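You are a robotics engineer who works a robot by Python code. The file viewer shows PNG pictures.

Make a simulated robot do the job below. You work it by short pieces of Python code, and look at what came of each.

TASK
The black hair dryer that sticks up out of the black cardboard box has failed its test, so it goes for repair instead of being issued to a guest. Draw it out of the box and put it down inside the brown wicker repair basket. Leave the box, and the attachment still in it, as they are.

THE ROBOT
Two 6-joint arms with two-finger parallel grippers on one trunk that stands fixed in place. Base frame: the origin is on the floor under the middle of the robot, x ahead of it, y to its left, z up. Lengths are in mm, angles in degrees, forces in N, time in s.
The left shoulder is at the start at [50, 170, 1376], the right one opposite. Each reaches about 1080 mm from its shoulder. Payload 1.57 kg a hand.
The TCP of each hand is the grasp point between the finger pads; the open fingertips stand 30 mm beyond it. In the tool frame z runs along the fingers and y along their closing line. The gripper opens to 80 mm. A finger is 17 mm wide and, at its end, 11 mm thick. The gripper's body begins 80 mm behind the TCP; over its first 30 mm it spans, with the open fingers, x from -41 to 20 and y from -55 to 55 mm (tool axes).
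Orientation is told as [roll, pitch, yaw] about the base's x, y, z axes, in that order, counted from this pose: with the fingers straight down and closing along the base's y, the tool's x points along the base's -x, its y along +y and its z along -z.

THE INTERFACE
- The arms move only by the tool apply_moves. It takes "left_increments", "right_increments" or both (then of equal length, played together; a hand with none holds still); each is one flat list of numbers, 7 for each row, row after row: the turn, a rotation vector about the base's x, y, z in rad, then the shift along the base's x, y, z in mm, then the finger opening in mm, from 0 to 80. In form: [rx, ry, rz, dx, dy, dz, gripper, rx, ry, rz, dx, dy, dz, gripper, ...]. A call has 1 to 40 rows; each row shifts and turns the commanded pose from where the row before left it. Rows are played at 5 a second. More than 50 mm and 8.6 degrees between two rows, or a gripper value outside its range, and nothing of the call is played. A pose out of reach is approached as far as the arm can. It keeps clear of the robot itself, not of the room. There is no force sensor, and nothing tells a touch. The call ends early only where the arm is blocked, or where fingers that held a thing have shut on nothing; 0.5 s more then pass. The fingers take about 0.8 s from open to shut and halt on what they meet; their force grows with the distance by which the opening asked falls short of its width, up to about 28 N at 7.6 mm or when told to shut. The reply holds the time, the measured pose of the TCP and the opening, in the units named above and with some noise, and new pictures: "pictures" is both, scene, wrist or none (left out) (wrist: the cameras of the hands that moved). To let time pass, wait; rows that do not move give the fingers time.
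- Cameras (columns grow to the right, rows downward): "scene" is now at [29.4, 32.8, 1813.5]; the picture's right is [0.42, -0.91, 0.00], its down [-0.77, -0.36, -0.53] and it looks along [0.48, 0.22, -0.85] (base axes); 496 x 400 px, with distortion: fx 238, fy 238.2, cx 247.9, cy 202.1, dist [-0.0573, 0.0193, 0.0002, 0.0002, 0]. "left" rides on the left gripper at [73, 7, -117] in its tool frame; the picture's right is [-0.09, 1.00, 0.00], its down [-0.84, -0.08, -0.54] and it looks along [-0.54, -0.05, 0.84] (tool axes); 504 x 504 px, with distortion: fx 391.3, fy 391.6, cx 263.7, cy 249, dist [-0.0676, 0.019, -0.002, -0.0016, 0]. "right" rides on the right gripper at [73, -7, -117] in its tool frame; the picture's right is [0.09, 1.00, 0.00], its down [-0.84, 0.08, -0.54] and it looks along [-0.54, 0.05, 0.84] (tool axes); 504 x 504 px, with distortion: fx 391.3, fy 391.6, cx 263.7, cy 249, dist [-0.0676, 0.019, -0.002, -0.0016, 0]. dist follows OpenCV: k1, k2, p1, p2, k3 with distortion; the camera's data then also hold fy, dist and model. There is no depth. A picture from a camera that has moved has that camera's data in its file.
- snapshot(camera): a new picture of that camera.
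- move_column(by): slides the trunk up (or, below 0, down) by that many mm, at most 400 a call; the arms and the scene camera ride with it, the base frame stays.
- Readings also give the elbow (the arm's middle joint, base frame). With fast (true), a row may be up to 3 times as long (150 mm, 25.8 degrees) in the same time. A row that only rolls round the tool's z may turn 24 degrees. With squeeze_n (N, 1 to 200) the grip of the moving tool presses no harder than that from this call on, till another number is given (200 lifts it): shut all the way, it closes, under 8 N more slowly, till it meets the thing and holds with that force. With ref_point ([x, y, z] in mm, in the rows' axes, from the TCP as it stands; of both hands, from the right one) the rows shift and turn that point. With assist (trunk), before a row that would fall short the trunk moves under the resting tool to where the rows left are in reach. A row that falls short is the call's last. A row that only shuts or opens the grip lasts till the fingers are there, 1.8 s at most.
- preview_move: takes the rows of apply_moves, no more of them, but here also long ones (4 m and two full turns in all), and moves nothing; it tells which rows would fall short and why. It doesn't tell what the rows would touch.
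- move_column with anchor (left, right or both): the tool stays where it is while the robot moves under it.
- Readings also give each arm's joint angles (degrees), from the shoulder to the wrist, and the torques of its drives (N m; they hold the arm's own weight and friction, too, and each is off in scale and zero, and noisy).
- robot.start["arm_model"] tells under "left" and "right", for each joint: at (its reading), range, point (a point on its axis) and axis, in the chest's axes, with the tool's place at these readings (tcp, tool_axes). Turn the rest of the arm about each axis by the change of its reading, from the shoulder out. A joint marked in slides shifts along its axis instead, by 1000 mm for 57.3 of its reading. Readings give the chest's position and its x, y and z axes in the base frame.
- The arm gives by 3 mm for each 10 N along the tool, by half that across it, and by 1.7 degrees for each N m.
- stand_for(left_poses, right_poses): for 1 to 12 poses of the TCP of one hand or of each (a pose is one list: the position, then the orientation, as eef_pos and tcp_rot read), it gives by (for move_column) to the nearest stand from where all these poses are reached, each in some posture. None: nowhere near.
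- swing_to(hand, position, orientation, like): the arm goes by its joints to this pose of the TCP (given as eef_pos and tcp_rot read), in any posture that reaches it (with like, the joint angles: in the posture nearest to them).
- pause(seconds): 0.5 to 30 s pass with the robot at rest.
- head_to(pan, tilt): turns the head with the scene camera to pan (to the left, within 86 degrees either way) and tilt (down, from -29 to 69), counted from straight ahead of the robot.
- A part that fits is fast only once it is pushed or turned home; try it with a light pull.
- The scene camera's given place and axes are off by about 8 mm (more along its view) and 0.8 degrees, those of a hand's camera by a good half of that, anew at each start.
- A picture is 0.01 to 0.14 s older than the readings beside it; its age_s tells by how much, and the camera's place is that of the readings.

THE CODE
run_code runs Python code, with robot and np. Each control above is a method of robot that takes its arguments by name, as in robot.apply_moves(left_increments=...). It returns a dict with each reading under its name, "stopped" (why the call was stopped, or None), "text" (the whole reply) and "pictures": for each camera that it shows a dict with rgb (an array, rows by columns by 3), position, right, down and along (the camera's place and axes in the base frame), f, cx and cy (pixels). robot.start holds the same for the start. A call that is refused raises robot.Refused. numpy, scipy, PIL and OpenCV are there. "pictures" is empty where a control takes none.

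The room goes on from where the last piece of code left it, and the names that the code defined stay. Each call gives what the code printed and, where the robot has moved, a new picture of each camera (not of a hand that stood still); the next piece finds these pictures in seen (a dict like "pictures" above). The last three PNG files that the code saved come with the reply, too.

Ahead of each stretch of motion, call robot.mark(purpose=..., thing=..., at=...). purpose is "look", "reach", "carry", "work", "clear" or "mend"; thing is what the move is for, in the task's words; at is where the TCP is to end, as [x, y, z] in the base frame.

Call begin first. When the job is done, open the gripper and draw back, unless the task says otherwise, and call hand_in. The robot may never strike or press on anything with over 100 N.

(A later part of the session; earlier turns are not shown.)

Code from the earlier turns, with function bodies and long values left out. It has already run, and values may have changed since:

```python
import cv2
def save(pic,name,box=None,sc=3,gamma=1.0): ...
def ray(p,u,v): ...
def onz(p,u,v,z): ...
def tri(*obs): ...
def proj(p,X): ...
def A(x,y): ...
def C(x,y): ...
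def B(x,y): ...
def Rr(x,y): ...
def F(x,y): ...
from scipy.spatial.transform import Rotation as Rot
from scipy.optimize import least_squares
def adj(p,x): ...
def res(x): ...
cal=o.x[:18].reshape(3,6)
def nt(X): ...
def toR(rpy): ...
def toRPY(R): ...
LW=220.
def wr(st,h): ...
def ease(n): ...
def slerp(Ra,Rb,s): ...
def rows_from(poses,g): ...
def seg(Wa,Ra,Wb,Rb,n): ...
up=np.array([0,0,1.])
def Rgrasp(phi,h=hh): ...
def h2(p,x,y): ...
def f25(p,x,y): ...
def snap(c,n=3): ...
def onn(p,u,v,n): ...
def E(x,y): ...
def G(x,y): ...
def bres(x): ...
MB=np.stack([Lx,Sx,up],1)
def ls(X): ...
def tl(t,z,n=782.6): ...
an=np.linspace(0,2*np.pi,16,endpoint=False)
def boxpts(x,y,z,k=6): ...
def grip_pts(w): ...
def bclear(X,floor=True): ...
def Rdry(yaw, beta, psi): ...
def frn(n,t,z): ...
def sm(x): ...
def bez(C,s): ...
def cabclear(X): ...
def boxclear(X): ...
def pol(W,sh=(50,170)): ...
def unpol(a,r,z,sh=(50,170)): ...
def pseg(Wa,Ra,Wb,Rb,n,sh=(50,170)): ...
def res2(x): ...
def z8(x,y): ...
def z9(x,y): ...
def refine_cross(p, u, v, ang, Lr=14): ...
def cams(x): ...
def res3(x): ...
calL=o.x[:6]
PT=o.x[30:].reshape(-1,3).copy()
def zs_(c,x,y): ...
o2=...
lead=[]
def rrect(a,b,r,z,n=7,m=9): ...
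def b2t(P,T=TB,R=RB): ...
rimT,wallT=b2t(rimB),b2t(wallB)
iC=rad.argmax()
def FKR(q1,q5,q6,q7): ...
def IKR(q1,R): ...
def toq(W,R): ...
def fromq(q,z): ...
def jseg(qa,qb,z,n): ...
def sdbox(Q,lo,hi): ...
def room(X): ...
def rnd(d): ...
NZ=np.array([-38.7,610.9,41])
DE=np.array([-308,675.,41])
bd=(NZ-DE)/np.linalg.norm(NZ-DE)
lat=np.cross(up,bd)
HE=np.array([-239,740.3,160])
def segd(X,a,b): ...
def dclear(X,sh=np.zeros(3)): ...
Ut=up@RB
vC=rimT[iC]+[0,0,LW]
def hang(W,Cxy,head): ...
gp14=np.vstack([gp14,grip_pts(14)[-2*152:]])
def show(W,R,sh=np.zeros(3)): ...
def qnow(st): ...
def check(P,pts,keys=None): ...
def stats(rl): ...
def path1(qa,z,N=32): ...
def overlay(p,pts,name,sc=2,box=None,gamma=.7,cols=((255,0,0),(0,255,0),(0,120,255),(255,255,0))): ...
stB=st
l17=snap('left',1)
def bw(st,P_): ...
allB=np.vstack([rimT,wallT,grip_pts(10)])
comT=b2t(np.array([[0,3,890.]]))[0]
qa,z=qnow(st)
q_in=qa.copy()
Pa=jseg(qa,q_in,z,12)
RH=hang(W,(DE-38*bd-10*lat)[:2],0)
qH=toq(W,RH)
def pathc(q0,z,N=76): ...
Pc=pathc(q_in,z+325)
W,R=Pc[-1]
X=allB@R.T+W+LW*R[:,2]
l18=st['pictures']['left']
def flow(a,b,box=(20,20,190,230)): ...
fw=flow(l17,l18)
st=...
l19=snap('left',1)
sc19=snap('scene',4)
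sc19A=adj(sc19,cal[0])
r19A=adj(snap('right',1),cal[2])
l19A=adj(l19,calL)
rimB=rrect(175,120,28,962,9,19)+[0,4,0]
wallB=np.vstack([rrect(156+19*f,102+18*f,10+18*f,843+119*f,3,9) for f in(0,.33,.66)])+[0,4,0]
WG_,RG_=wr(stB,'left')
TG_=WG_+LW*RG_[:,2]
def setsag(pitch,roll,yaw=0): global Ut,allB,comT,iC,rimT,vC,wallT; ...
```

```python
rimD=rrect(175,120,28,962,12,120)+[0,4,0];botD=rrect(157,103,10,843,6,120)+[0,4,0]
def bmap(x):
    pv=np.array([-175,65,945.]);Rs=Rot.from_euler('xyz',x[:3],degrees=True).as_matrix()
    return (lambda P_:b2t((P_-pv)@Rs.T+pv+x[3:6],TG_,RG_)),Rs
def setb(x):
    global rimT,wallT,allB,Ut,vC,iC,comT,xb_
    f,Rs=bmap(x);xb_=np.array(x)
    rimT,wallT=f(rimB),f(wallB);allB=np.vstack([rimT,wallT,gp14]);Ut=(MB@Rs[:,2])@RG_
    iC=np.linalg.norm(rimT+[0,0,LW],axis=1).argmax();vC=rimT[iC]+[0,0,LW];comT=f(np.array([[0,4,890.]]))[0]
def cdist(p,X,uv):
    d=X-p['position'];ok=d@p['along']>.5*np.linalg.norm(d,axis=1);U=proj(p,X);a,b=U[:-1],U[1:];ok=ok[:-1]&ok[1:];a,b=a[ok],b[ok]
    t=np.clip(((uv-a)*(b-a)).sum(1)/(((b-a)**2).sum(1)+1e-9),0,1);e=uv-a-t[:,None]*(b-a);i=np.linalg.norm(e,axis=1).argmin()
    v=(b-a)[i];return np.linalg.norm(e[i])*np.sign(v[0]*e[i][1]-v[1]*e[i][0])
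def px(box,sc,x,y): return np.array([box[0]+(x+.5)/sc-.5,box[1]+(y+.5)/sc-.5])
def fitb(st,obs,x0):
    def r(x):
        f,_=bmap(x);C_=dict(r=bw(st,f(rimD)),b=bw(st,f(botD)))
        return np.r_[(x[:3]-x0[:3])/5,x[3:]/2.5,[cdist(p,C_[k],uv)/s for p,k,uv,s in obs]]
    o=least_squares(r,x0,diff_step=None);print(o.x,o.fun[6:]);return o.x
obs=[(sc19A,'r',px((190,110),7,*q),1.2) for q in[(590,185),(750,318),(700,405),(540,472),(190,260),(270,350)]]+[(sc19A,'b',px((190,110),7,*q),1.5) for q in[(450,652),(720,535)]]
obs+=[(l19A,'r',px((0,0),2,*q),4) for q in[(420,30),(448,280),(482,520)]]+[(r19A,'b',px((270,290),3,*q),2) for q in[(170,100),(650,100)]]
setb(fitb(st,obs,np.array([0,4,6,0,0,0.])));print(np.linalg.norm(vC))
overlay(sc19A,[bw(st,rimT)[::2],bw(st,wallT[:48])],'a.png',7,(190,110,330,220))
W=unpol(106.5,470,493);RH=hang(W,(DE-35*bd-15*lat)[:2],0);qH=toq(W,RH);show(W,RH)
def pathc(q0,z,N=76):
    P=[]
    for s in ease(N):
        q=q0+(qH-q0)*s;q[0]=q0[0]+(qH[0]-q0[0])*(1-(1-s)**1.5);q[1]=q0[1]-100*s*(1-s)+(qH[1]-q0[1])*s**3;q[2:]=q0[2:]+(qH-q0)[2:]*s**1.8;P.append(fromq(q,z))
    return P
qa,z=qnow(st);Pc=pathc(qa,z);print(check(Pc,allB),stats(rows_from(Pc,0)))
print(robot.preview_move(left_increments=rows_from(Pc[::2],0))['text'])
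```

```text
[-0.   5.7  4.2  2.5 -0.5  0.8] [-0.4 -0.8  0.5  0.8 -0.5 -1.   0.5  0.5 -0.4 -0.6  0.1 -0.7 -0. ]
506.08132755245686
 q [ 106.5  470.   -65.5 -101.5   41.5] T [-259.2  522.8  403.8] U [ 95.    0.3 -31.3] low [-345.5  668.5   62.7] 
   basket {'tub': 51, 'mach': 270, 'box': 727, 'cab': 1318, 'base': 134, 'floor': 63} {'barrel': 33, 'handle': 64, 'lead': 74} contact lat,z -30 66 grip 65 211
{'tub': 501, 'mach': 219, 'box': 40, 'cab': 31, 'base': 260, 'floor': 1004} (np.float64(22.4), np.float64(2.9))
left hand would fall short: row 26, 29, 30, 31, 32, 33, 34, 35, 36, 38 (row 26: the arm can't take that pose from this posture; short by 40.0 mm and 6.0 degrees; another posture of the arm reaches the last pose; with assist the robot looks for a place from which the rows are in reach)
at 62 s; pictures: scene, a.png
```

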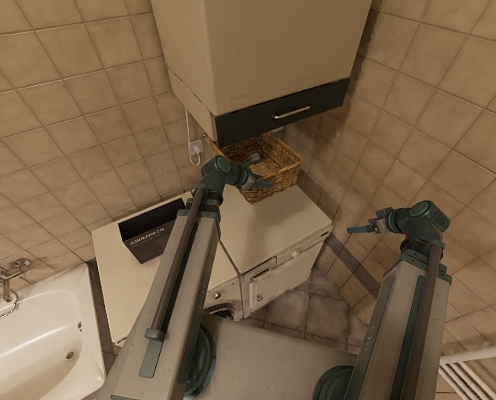

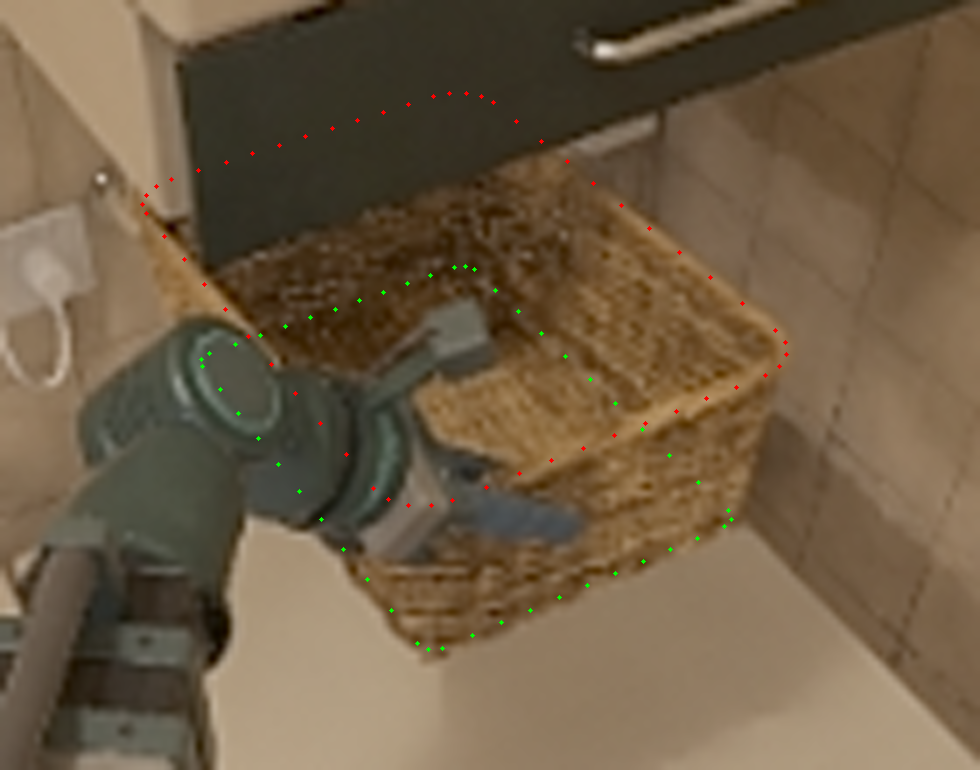

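```python
for dz in(-4,-3,-2,-1,0,1,2,3,4):
    P_=[(W+up*dz*s,R) for (W,R),s in zip(Pc,ease(76)**1.3)]
    print(dz,robot.preview_move(left_increments=rows_from(P_[::2],0))['text'][:90],'|',robot.preview_move(left_increments=[0,0,0,0,10,dz,0])['text'][:40])
```

```text
-4 left hand would fall short: row 33 (row 33: the arm can't take that pose from this posture | left hand would fall short: row 1 (row 1
-3 every row is in reach | every row is in reach
-2 every row is in reach | every row is in reach
-1 every row is in reach | every row is in reach
0 left hand would fall short: row 26, 29, 30, 31, 32, 33, 34, 35, 36, 38 (row 26: the arm ca | every row is in reach
1 left hand would fall short: row 16, 25, 27, 29, 30, 31, 32, 33, 34, 35, 36, 37, 38 (row 16 | every row is in reach
2 left hand would fall short: row 16, 21, 24, 25, 26, 27, 28, 29, 30, 31, 32, 33, 34, 35, 36 | every row is in reach
3 left hand would fall short: row 16, 21, 23, 24, 25, 26, 27, 28, 29, 30, 31, 32, 33, 34, 35 | every row is in reach
4 left hand would fall short: row 16, 19, 21, 22, 23, 24, 25, 26, 27, 28, 29, 30, 31, 32, 33 | left hand would fall short: row 1 (row 1
at 62 s; pictures: scene
```

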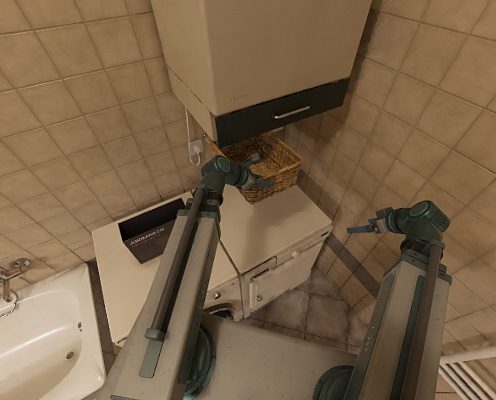

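```python
def ease2(n): s=np.linspace(0,1,n+1);return .15*s+.85*(3*s*s-2*s**3)
def qc(q0,s):
    q=q0+(qH-q0)*s;q[0]=q0[0]+(qH[0]-.5-q0[0])*(1-(1-s)**1.5);q[1]=q0[1]-100*s*(1-s)+(qH[1]-q0[1])*s**3;q[2:]=q0[2:]+(qH-q0)[2:]*s**1.8;return q
def fitrows(P,g):
    # rows, with the small height drift that the preview accepts best
    n=len(P)-1;w=np.r_[0,np.cumsum([np.linalg.norm(b[1][:,2]-a[1][:,2])+1e-4 for a,b in zip(P[:-1],P[1:])])];w/=w[-1]
    mk=lambda dz:rows_from([(W+up*dz*s,R) for (W,R),s in zip(P,w)],g)
    ok=[dz for dz in np.arange(-6,6.1,1.5) if 'every row' in robot.preview_move(left_increments=mk(dz))['text']]
    assert ok,robot.preview_move(left_increments=mk(0))['text']
    print('dz ok',ok[0],ok[-1]);return mk(np.mean(ok))
q0c=qa.copy()
P1=[fromq(qc(q0c,.6*s),z) for s in ease2(40)];P2=[fromq(qc(q0c,min(1,.6+.4*s)),z) for s in ease2(40)]
st=robot.apply_moves(left_increments=fitrows(P1,0),pictures='both');l20=st['pictures']['left'];sc20=st['pictures']['scene']
fw=flow(l19,l20);print(st['stopped'],st['left_width'],fw,st['left_joint torques'])
if not st['stopped'] and np.linalg.norm(fw)<12:
    st=robot.apply_moves(left_increments=fitrows(P2,0),pictures='wrist');l21=st['pictures']['left'];print(st['text'],flow(l20,l21))
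    st=robot.head_to(pan=85,tilt=55)
    sc21=snap('scene',4);sc21A=adj(sc21,cal[0])
    c=proj(sc21A,[bw(st,comT)])[0].round().astype(int);b21=(c[0]-70,c[1]-70,c[0]+70,c[1]+70)
    overlay(sc21A,[bw(st,rimT)[::2],bw(st,wallT[:48])],'a.png',7,b21)
    save(np.hstack([l19['rgb'],l20['rgb'],l21['rgb']]),'b.png',None,1,.7)
```

```text
dz ok -1.5 0.0
None 8.1 [51.  -1.1] [0.46, -0.03, 0.12, 0.21, 0.04, 1.15, -0.04]
at 71 s; pictures: scene, left
```

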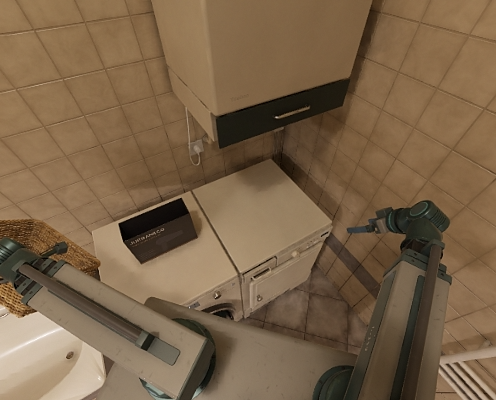

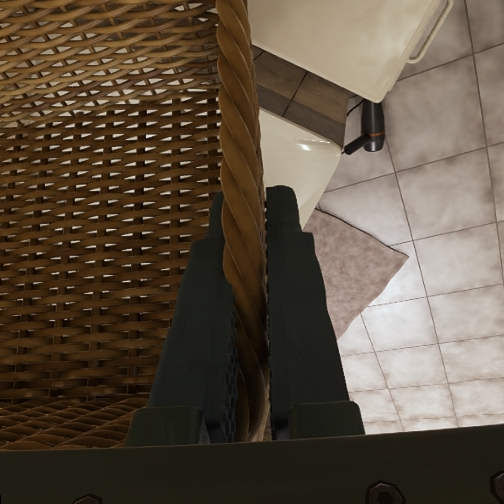

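```python
st=robot.apply_moves(left_increments=fitrows(P2,0),pictures='wrist');l21=st['pictures']['left'];print(st['text'])
st=robot.head_to(pan=85,tilt=55)
sc21=snap('scene',4);sc21A=adj(sc21,cal[0])
c=proj(sc21A,[bw(st,comT)])[0].round().astype(int);b21=(c[0]-70,c[1]-70,c[0]+70,c[1]+70)
overlay(sc21A,[bw(st,rimT)[::2],bw(st,wallT[:48])],'a.png',7,b21)
save(np.hstack([l19['rgb'],l20['rgb'],l21['rgb']]),'b.png',None,1,.7)
```

```text
dz ok -1.5 3.0
clock: 79.1
left_eef_pos: [-256.9, 528.5, 1363.6]
left_tcp_rot: [60.8, -32.7, 135.6]
left_width: 8.1
left_joint angles: [106.1, 0.0, 2.2, 1.9, -65.3, -101.5, 41.7]
left_joint torques: [-0.17, -0.04, -0.15, -0.25, -1.88, 0.06, 0.42]
left_elbow: [-54.3, 529.5, 1456.1]
right_eef_pos: [540.8, -233.5, 1267.6]
right_tcp_rot: [1.1, -32.1, 37.1]
right_width: 80.2
right_joint angles: [19.1, 0.0, 0.2, 1.2, 28.0, -73.8, -60.5]
right_joint torques: [-0.03, 0.06, -0.02, -0.32, 0.46, 0.26, -0.01]
right_elbow: [355.7, -276.2, 1452.1]
left joints allow a turn about the tool's z of: [210.0, -130.0]
trunk travel left (down, up): [-959.0, 11.0]
chest position: [1.0, 1.3, 1453.9]
chest axes: [[1.0, 0.0, 0.0001], [0.0, 1.0, -0.0007], [-0.0001, 0.0007, 1.0]]
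head pan, tilt: [15.1, 50.0]
at 81 s; pictures: scene, left, a.png, b.png
```

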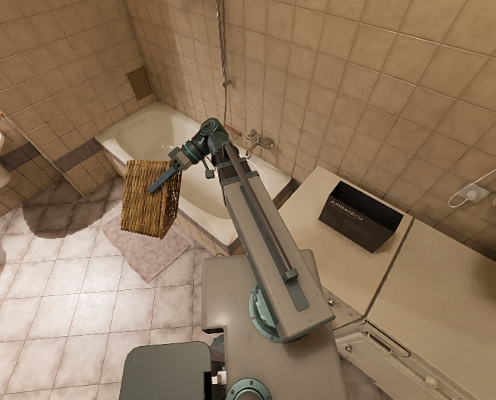

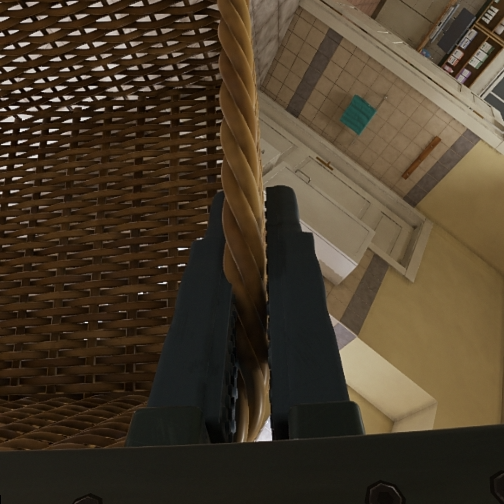

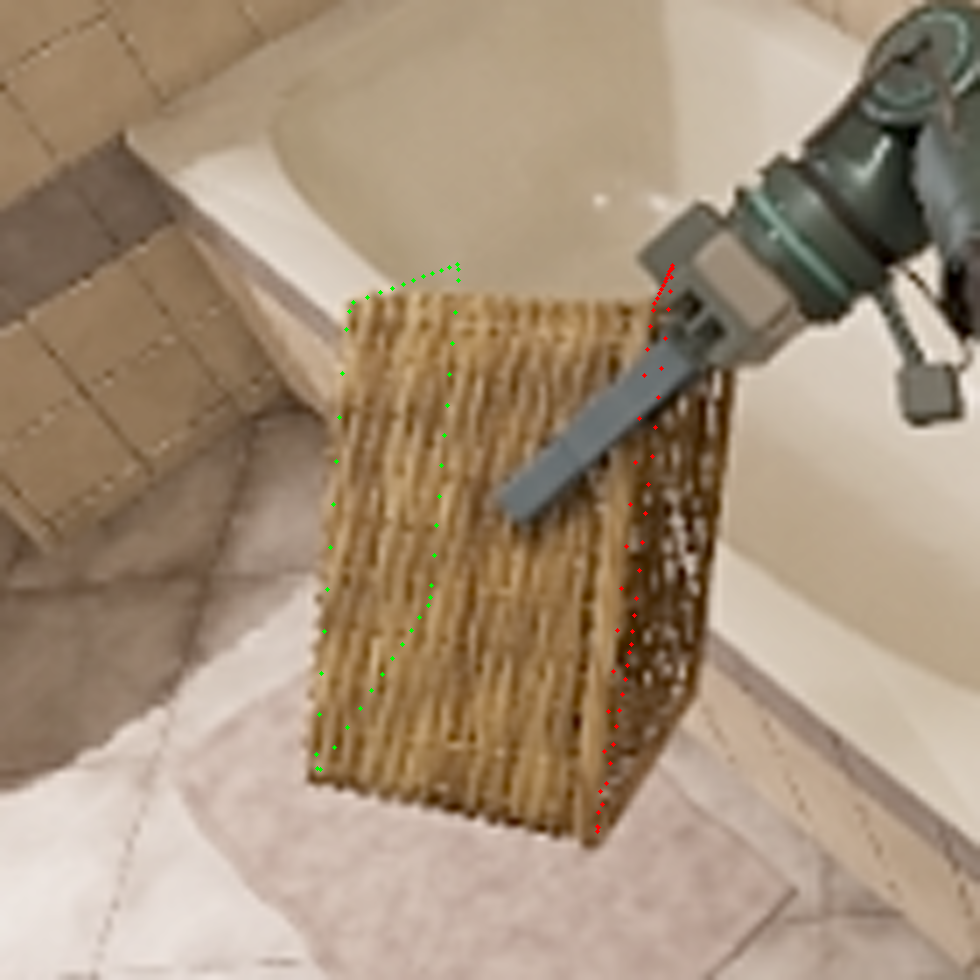

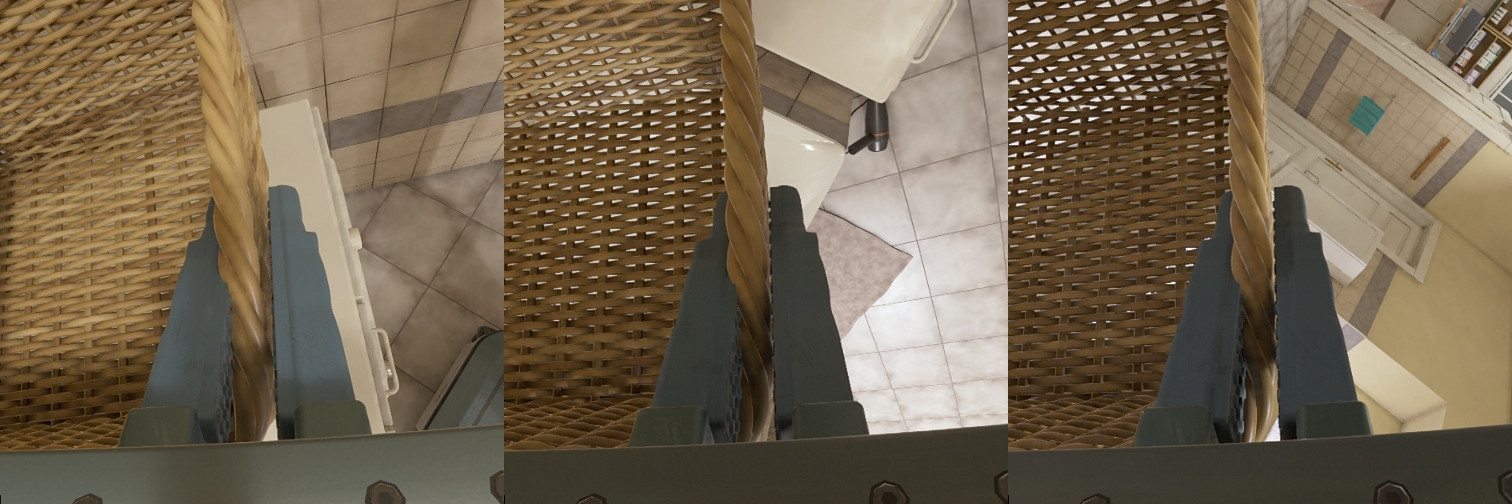

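```python
xsag=xb_.copy();st21=st
sc21B=adj(sc21A,o2.x);l21A=adj(l21,calL)
tips=bw(st,np.array([[8.5,15,30],[-8.5,15,30],[0,15,30]]))
print((proj(sc21A,tips)-b21[:2]+.5)*7,(proj(sc21B,tips)-b21[:2]+.5)*7)
save(sc21,'b.png',b21,7,.7)
obs=[(sc21B,'r',px(b21,7,*q),1.) for q in[(618,480),(604,650),(590,800),(728,400),(710,560),(697,670),(655,750),(620,800)]]+[(sc21B,'b',px(b21,7,*q),1.5) for q in[(345,350),(315,740)]]
obs+=[(l21A,'r',np.array(q),4) for q in[(234,20),(240,140),(246,260)]]
setb(fitb(st,obs,np.array([0,-1,-1,0,0,0.])));print(np.linalg.norm(vC));xneu=xb_.copy()
overlay(sc21B,[bw(st,rimT)[::2],bw(st,wallT[:48]),tips,bw(st,rimT[iC])],'a.png',7,b21)
W,R=wr(st,'left');W[2]=493;show(W,R)
```

```text
[[521.1 528.8]
 [492.2 497.6]
 [506.7 513.2]] [[519.6 531.4]
 [490.5 500.3]
 [505.1 515.9]]
[ 0.  -1.9  0.7  3.2  0.1 -2. ] [ 0.8  0.1 -0.1 -0.1  0.1  0.2  0.2 -0.2  0.5  0.3 -0.  -0.2 -0.5]
501.2719583777987
 q [ 106.   473.2  -65.5 -101.6   41.6] T [-256.8  528.1  403.6] U [ 96.9 -10.1 -22.5] low [-304.5  649.5   45.2] 
   basket {'tub': 29, 'mach': 268, 'box': 726, 'cab': 1319, 'base': 133, 'floor': 45} {'barrel': -9, 'handle': 23, 'lead': 33} contact lat,z 3 59 grip 59 208
at 81 s; pictures: b.png, a.png
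```

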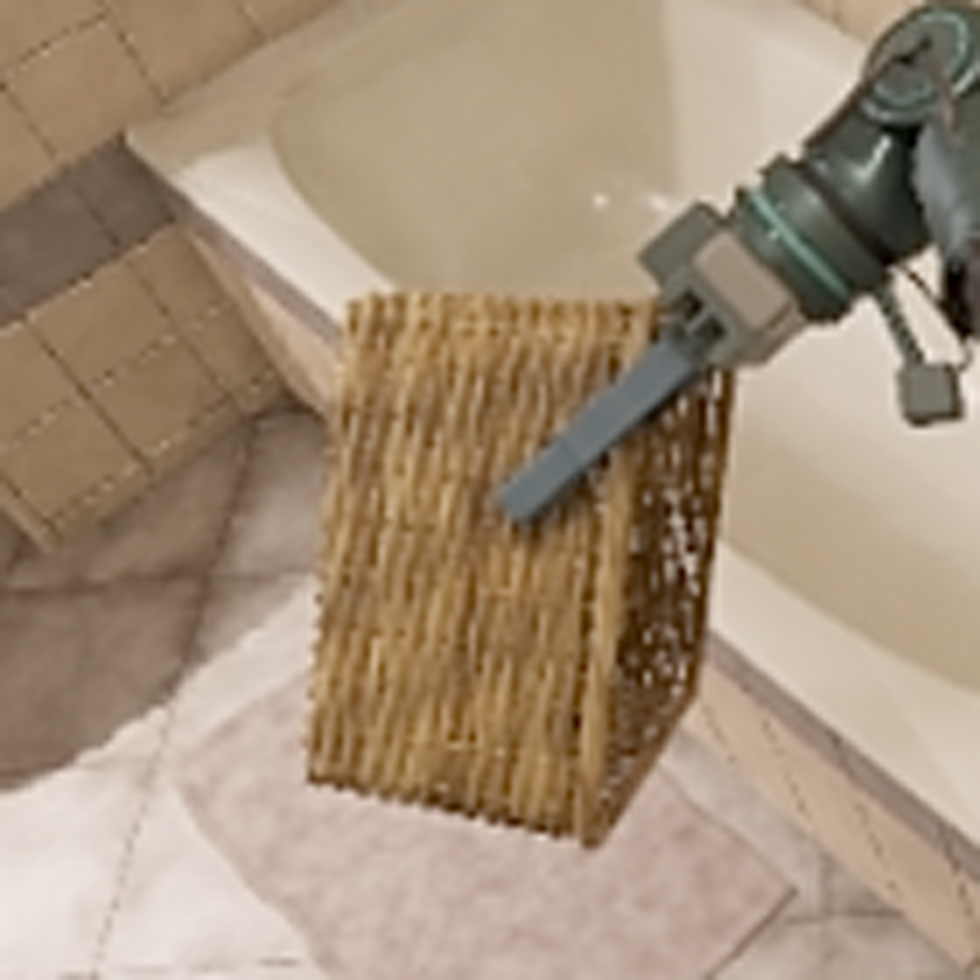

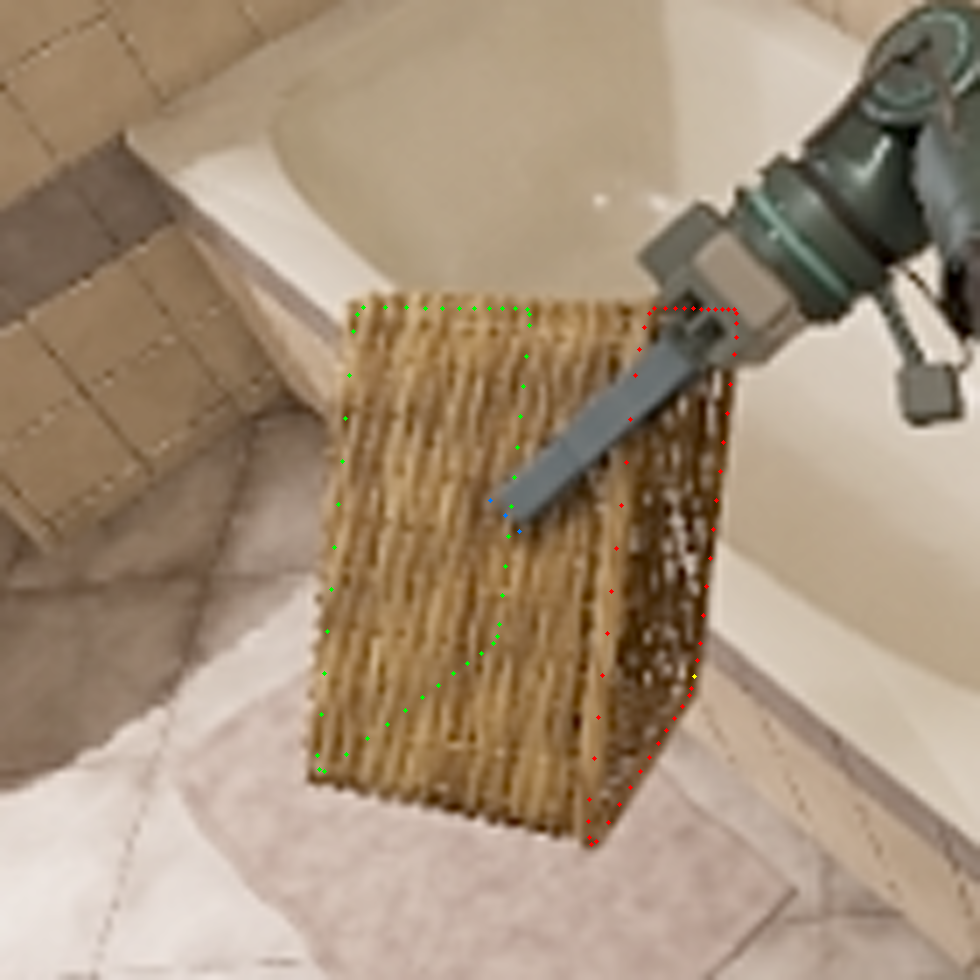

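```python
W=unpol(106.5,490,493);R=hang(W,(DE-25*bd+0*lat)[:2],-2);show(W,R);q1_=toq(W,R)
X=allB@R.T+W+LW*R[:,2]
print([min(room(X+dz*up).values()).round() for dz in range(0,500,50)],[min(dclear(X+dz*up)[0].values()).round() for dz in range(0,300,25)])
qa,z=qnow(st)
st=robot.apply_moves(left_increments=fitrows(jseg(qa,q1_,z,6),0));print(st['stopped'],qnow(st))
for by in(-400,-400,-90):
    st=robot.move_column(by=by);print(st['stopped'],st['left_width'],st['left_joint torques'],st['trunk travel left (down, up)'])
    if st['stopped'] or st['left_width']<5:break
def dryw(sh=np.zeros(3)):
    return np.vstack([DE+27*(np.cos(a)*lat+np.sin(a)*up) for a in an]+[NZ,HE]+lead)+sh
def view(st,name='a.png',box=(110,105,260,255),sc=7,sh=np.zeros(3)):
    p=snap('scene',5);pB=adj(adj(p,cal[0]),o2.x)
    overlay(pB,[bw(st,rimT)[::2],dryw(sh),PT[:9]],name,sc,box);save(p,'raw.png',box,sc,.7);return pB
sc22=view(st)
```

```text
q [ 106.5  490.   -65.7 -102.1   46.4] T [-264.   539.9  404.4] U [ 96.3  -3.7 -26.8] low [-332.3  680.8   56.6] 
   basket {'tub': 33, 'mach': 277, 'box': 731, 'cab': 1326, 'base': 150, 'floor': 57} {'barrel': 20, 'handle': 59, 'lead': 69} contact lat,z -19 64 grip 56 199
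[np.float64(33.0), np.float64(33.0), np.float64(33.0), np.float64(33.0), np.float64(33.0), np.float64(33.0), np.float64(34.0), np.float64(58.0), np.float64(91.0), np.float64(125.0)] [np.float64(20.0), np.float64(28.0), np.float64(47.0), np.float64(63.0), np.float64(72.0), np.float64(83.0), np.float64(96.0), np.float64(110.0), np.float64(126.0), np.float64(141.0), np.float64(156.0), np.float64(173.0)]
dz ok -3.0 3.0
None (array([ 106.4,  485.3,  -65.5, -101.9,   46.5]), np.float64(1452.6915413397323))
None 8.2 [0.39, -0.02, 0.18, 0.03, -1.92, 0.09, 0.46] [-559.0, 411.0]
None 8.2 [0.3, -0.03, 0.27, 0.06, -1.9, 0.09, 0.5] [-159.0, 811.0]
None 7.8 [0.09, -0.06, -0.19, -0.36, -1.91, 0.07, 0.46] [-69.0, 901.0]
at 95 s; pictures: scene, right, left, a.png, raw.png
```

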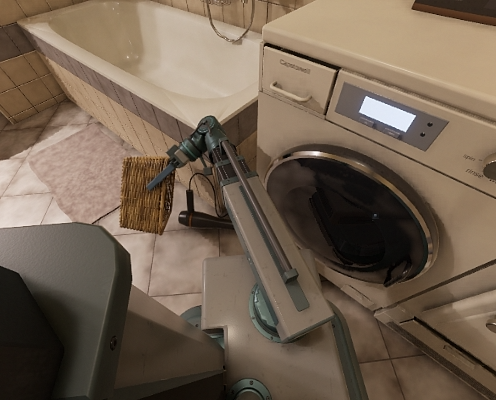

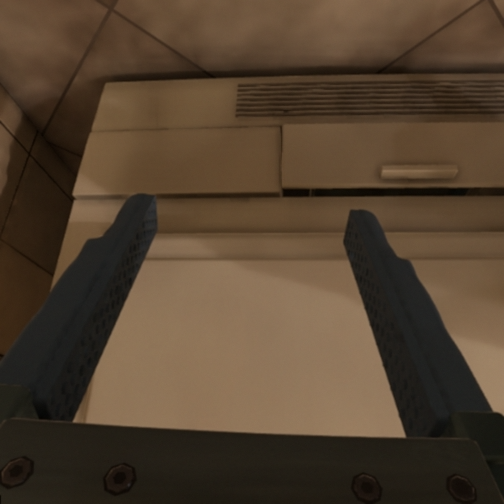

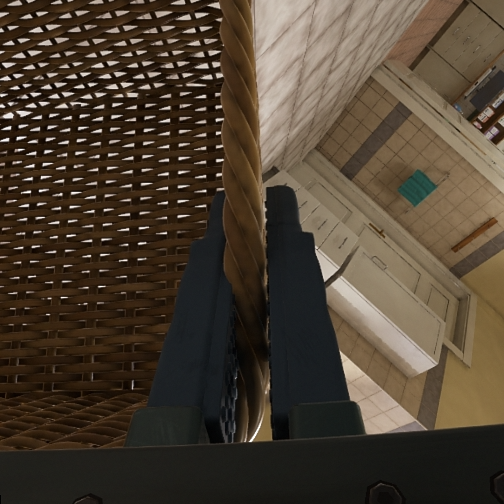

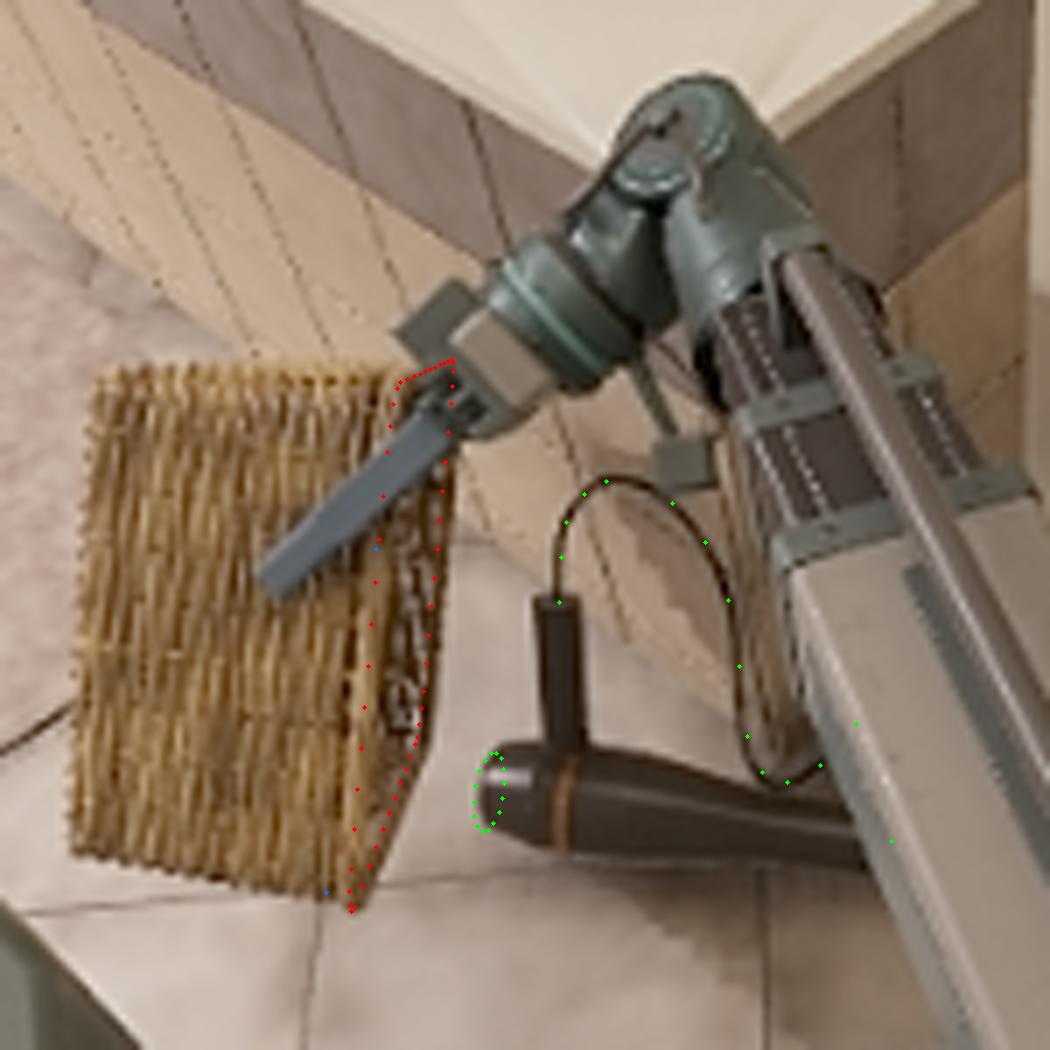

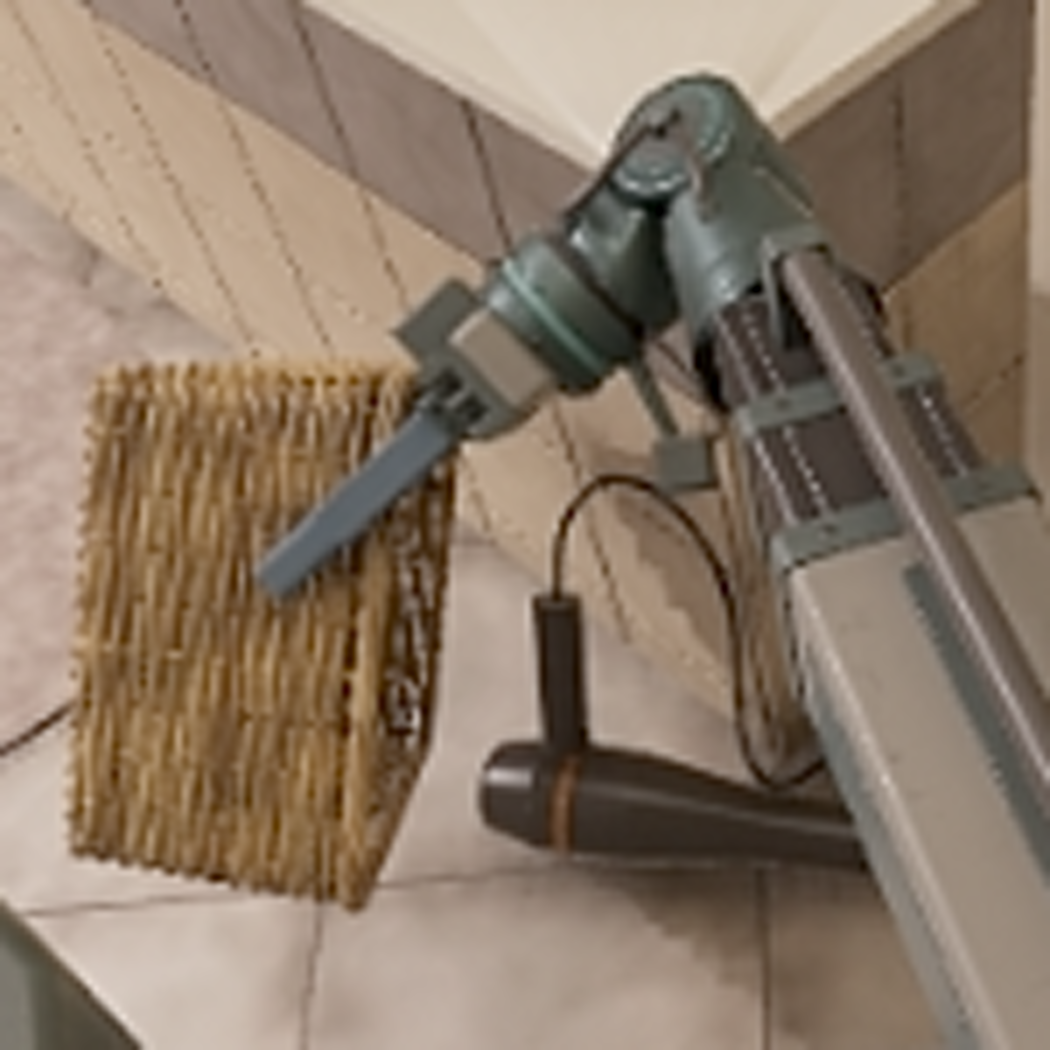

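```python
st=robot.move_column(by=-69);print(st['text'])
sc23=view(st)
setb(xneu);show(*wr(st,'left'))
def plan(q1,r,C,head,x):
    setb(x);W=unpol(q1,r,493);R=hang(W,C,head);T=W+LW*R[:,2];out=[]
    for xx in(xneu,xsag):
        setb(xx);rim=rimT@R.T+T;U=R@Ut
        out+=[rim[rim[:,2].argmin()],'hd',round(np.degrees(np.arctan2(U[1],U[0]))),'tub',round(room(rim)['tub']-7),'|']
    setb(xneu);print(toq(W,R),*out,'grip',rnd(room(gp14@R.T+T))['tub'],rnd(room(gp14@R.T+T))['mach']);return toq(W,R)
plan(106.6,492,(-318,677),-8,xneu)
plan(106.6,480,(-315,662),0,xsag)
plan(106.6,455,(-295,660),0,xsag)
plan(106.3,425,(-275,659),0,xsag)
plan(105.5,405,(-255,658),0,xsag)
plan(103.5,405,(-240,658),0,xsag);
```

```text
clock: 96.0
left_eef_pos: [-262.6, 537.8, 404.0]
left_tcp_rot: [59.6, -37.0, 138.9]
left_width: 7.8
left_joint angles: [106.5, 0.0, 2.5, 2.3, -65.6, -101.8, 46.5]
left_joint torques: [0.24, -0.08, -0.19, -0.32, -1.92, 0.06, 0.47]
left_elbow: [-58.3, 540.9, 493.8]
right_eef_pos: [541.3, -234.1, 306.7]
right_tcp_rot: [1.1, -32.1, 37.1]
right_width: 80.2
right_joint angles: [19.1, 0.0, 0.2, 1.2, 28.1, -73.8, -60.5]
right_joint torques: [0.02, 0.07, 0.41, 0.34, 0.38, 0.2, 0.01]
right_elbow: [357.0, -273.9, 493.0]
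trunk travel left (down, up): [0.0, 970.0]
chest position: [0.6, 0.4, 494.6]
chest axes: [[1.0, 0.0, 0.0001], [0.0, 1.0, -0.0008], [-0.0001, 0.0008, 1.0]]
head pan, tilt: [85.1, 55.0]
 q [ 106.4  486.5  -65.6 -101.9   46.5] T [-262.6  537.8  404. ] U [ 96.3  -4.  -26.7] low [-330.2  679.7   56.5] 
   basket {'tub': 32, 'mach': 275, 'box': 730, 'cab': 1324, 'base': 148, 'floor': 56} {'barrel': 17, 'handle': 57, 'lead': 66} contact lat,z -20 64 grip 57 200
[106.6 492.  -66.1 -99.   41. ] [-318.   677.    47.7] hd -8 tub 9 | [-354.4  703.2   65.6] hd -2 tub 23 | grip 52 132
[ 106.6  480.   -62.4 -103.    38.7] [-276.   636.9   28.7] hd -6 tub 16 | [-315.   662.    42.3] hd 0 tub 32 | grip 59 116
[ 106.6  455.   -59.8 -101.7   40.4] [-255.8  635.3   24.5] hd -6 tub 11 | [-295.   660.    38.1] hd 0 tub 28 | grip 74 106
[106.3 425.  -57.6 -99.9  42.3] [-235.9  634.4   23.6] hd -6 tub 4 | [-275.   653.5   37.7] hd 0 tub 22 | grip 95 96
[105.5 405.  -55.7 -99.4  44. ] [-215.8  633.7   22.8] hd -6 tub -4 | [-255.1  652.5   36.8] hd 0 tub 14 | grip 109 87
[ 103.5  405.   -55.5 -101.4   44.9] [-200.7  633.7   21.8] hd -6 tub -15 | [-240.   652.5   35.5] hd 0 tub 3 | grip 106 73
at 96 s; pictures: scene, right, left, a.png, raw.png
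```

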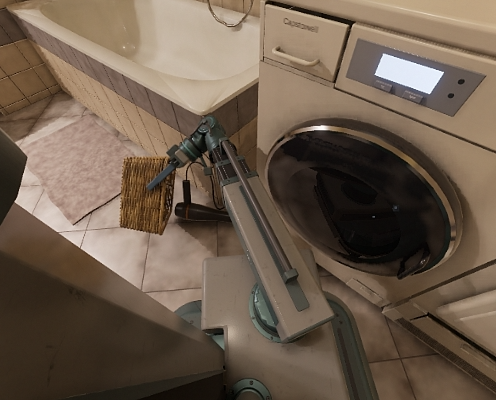

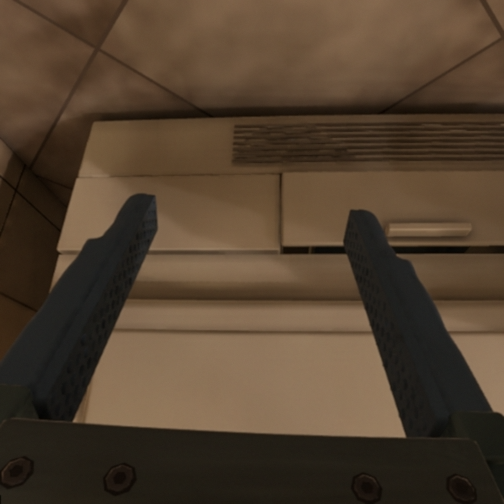

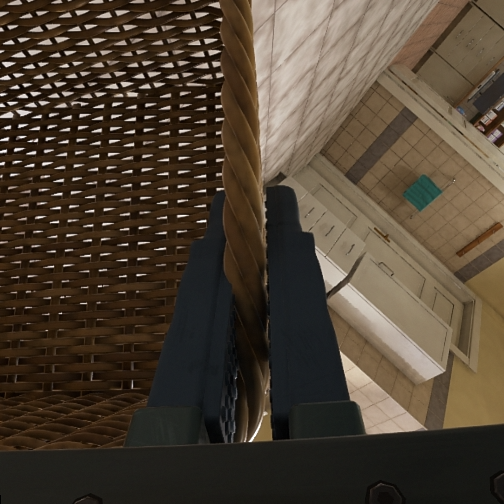

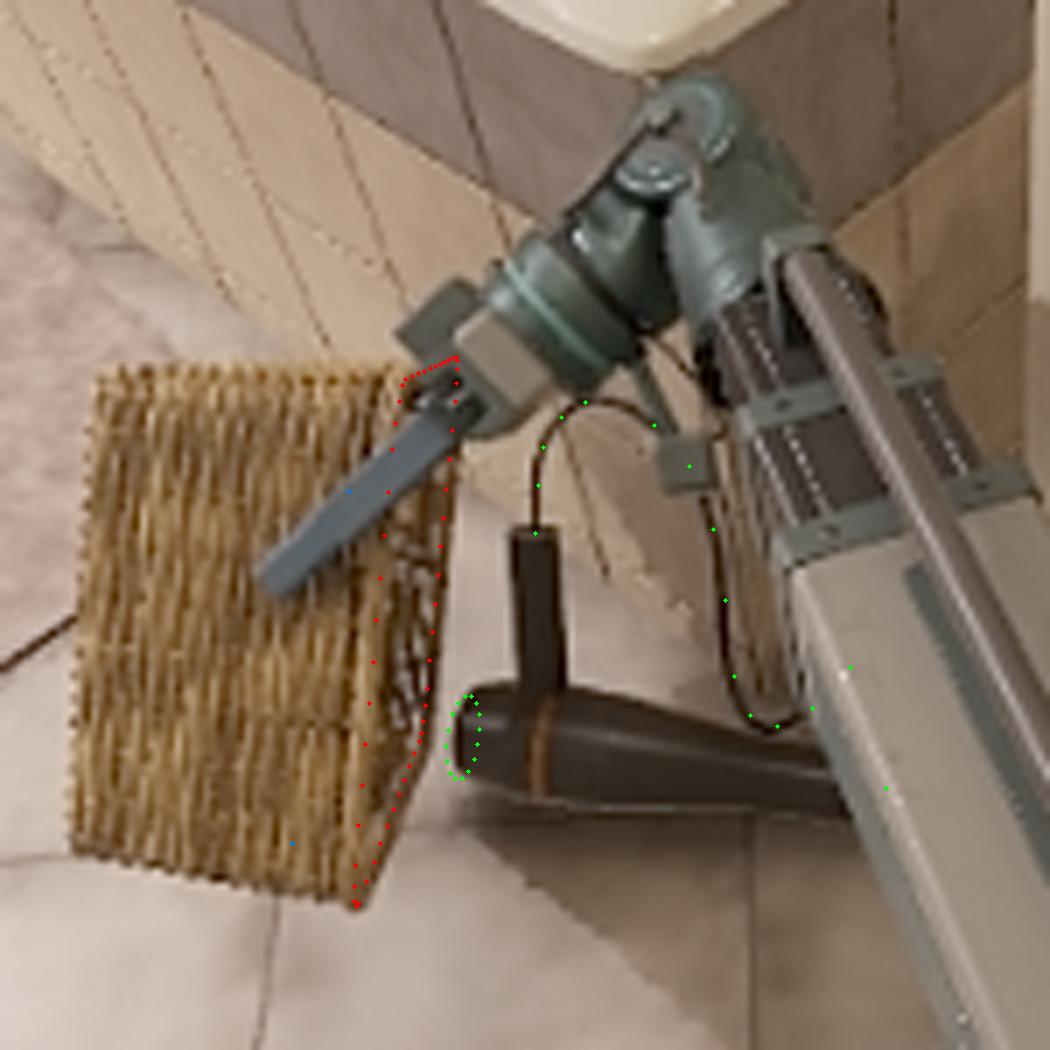

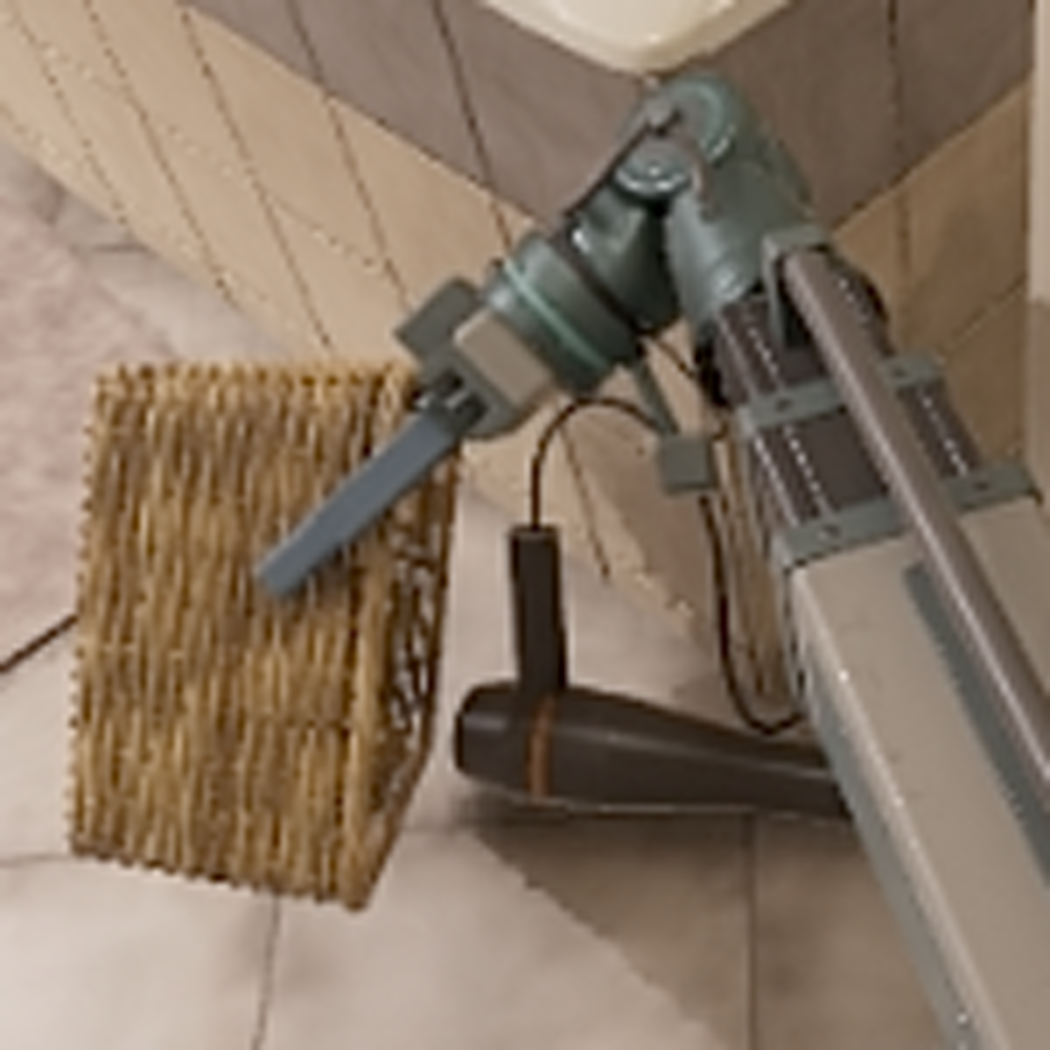

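```python
def go(qs,n,g=0,pic='wrist'):
    global st
    qa,z=qnow(st);Q=np.vstack([qa]+list(qs));d=np.r_[0,np.cumsum(np.linalg.norm(np.diff(Q,axis=0)*[8,1,6,6,3],axis=1))];d/=d[-1]
    P=[fromq(np.array([np.interp(s,d,Q[:,k]) for k in range(5)]),z) for s in ease(n)]
    st=robot.apply_moves(left_increments=fitrows(P,g),pictures=pic)
    print(st['stopped'],qnow(st)[0],st['left_width'],st['left_joint torques'])
qA=plan(106.5,492,(-314,677),-7,xneu)
qB_=plan(106.5,488,(-294,659),-7,xneu)
go([qA,qB_],10)
sc24=view(st)
```

```text
[106.5 492.  -65.4 -99.9  41.7] [-314.   677.    46.1] hd -7 tub 9 | [-351.   702.4   63.9] hd -1 tub 24 | grip 52 129
[ 106.5  488.   -63.9 -101.1   39.7] [-294.   659.    36.2] hd -7 tub 10 | [-331.8  684.7   51.7] hd -1 tub 24 | grip 54 124
dz ok -1.5 4.5
None [ 106.4  486.7  -64.3 -101.2   40.2] 8.0 [-0.57, -0.05, -0.55, -0.76, -1.56, -0.08, 0.2]
at 98 s; pictures: scene, left, a.png, raw.png
```

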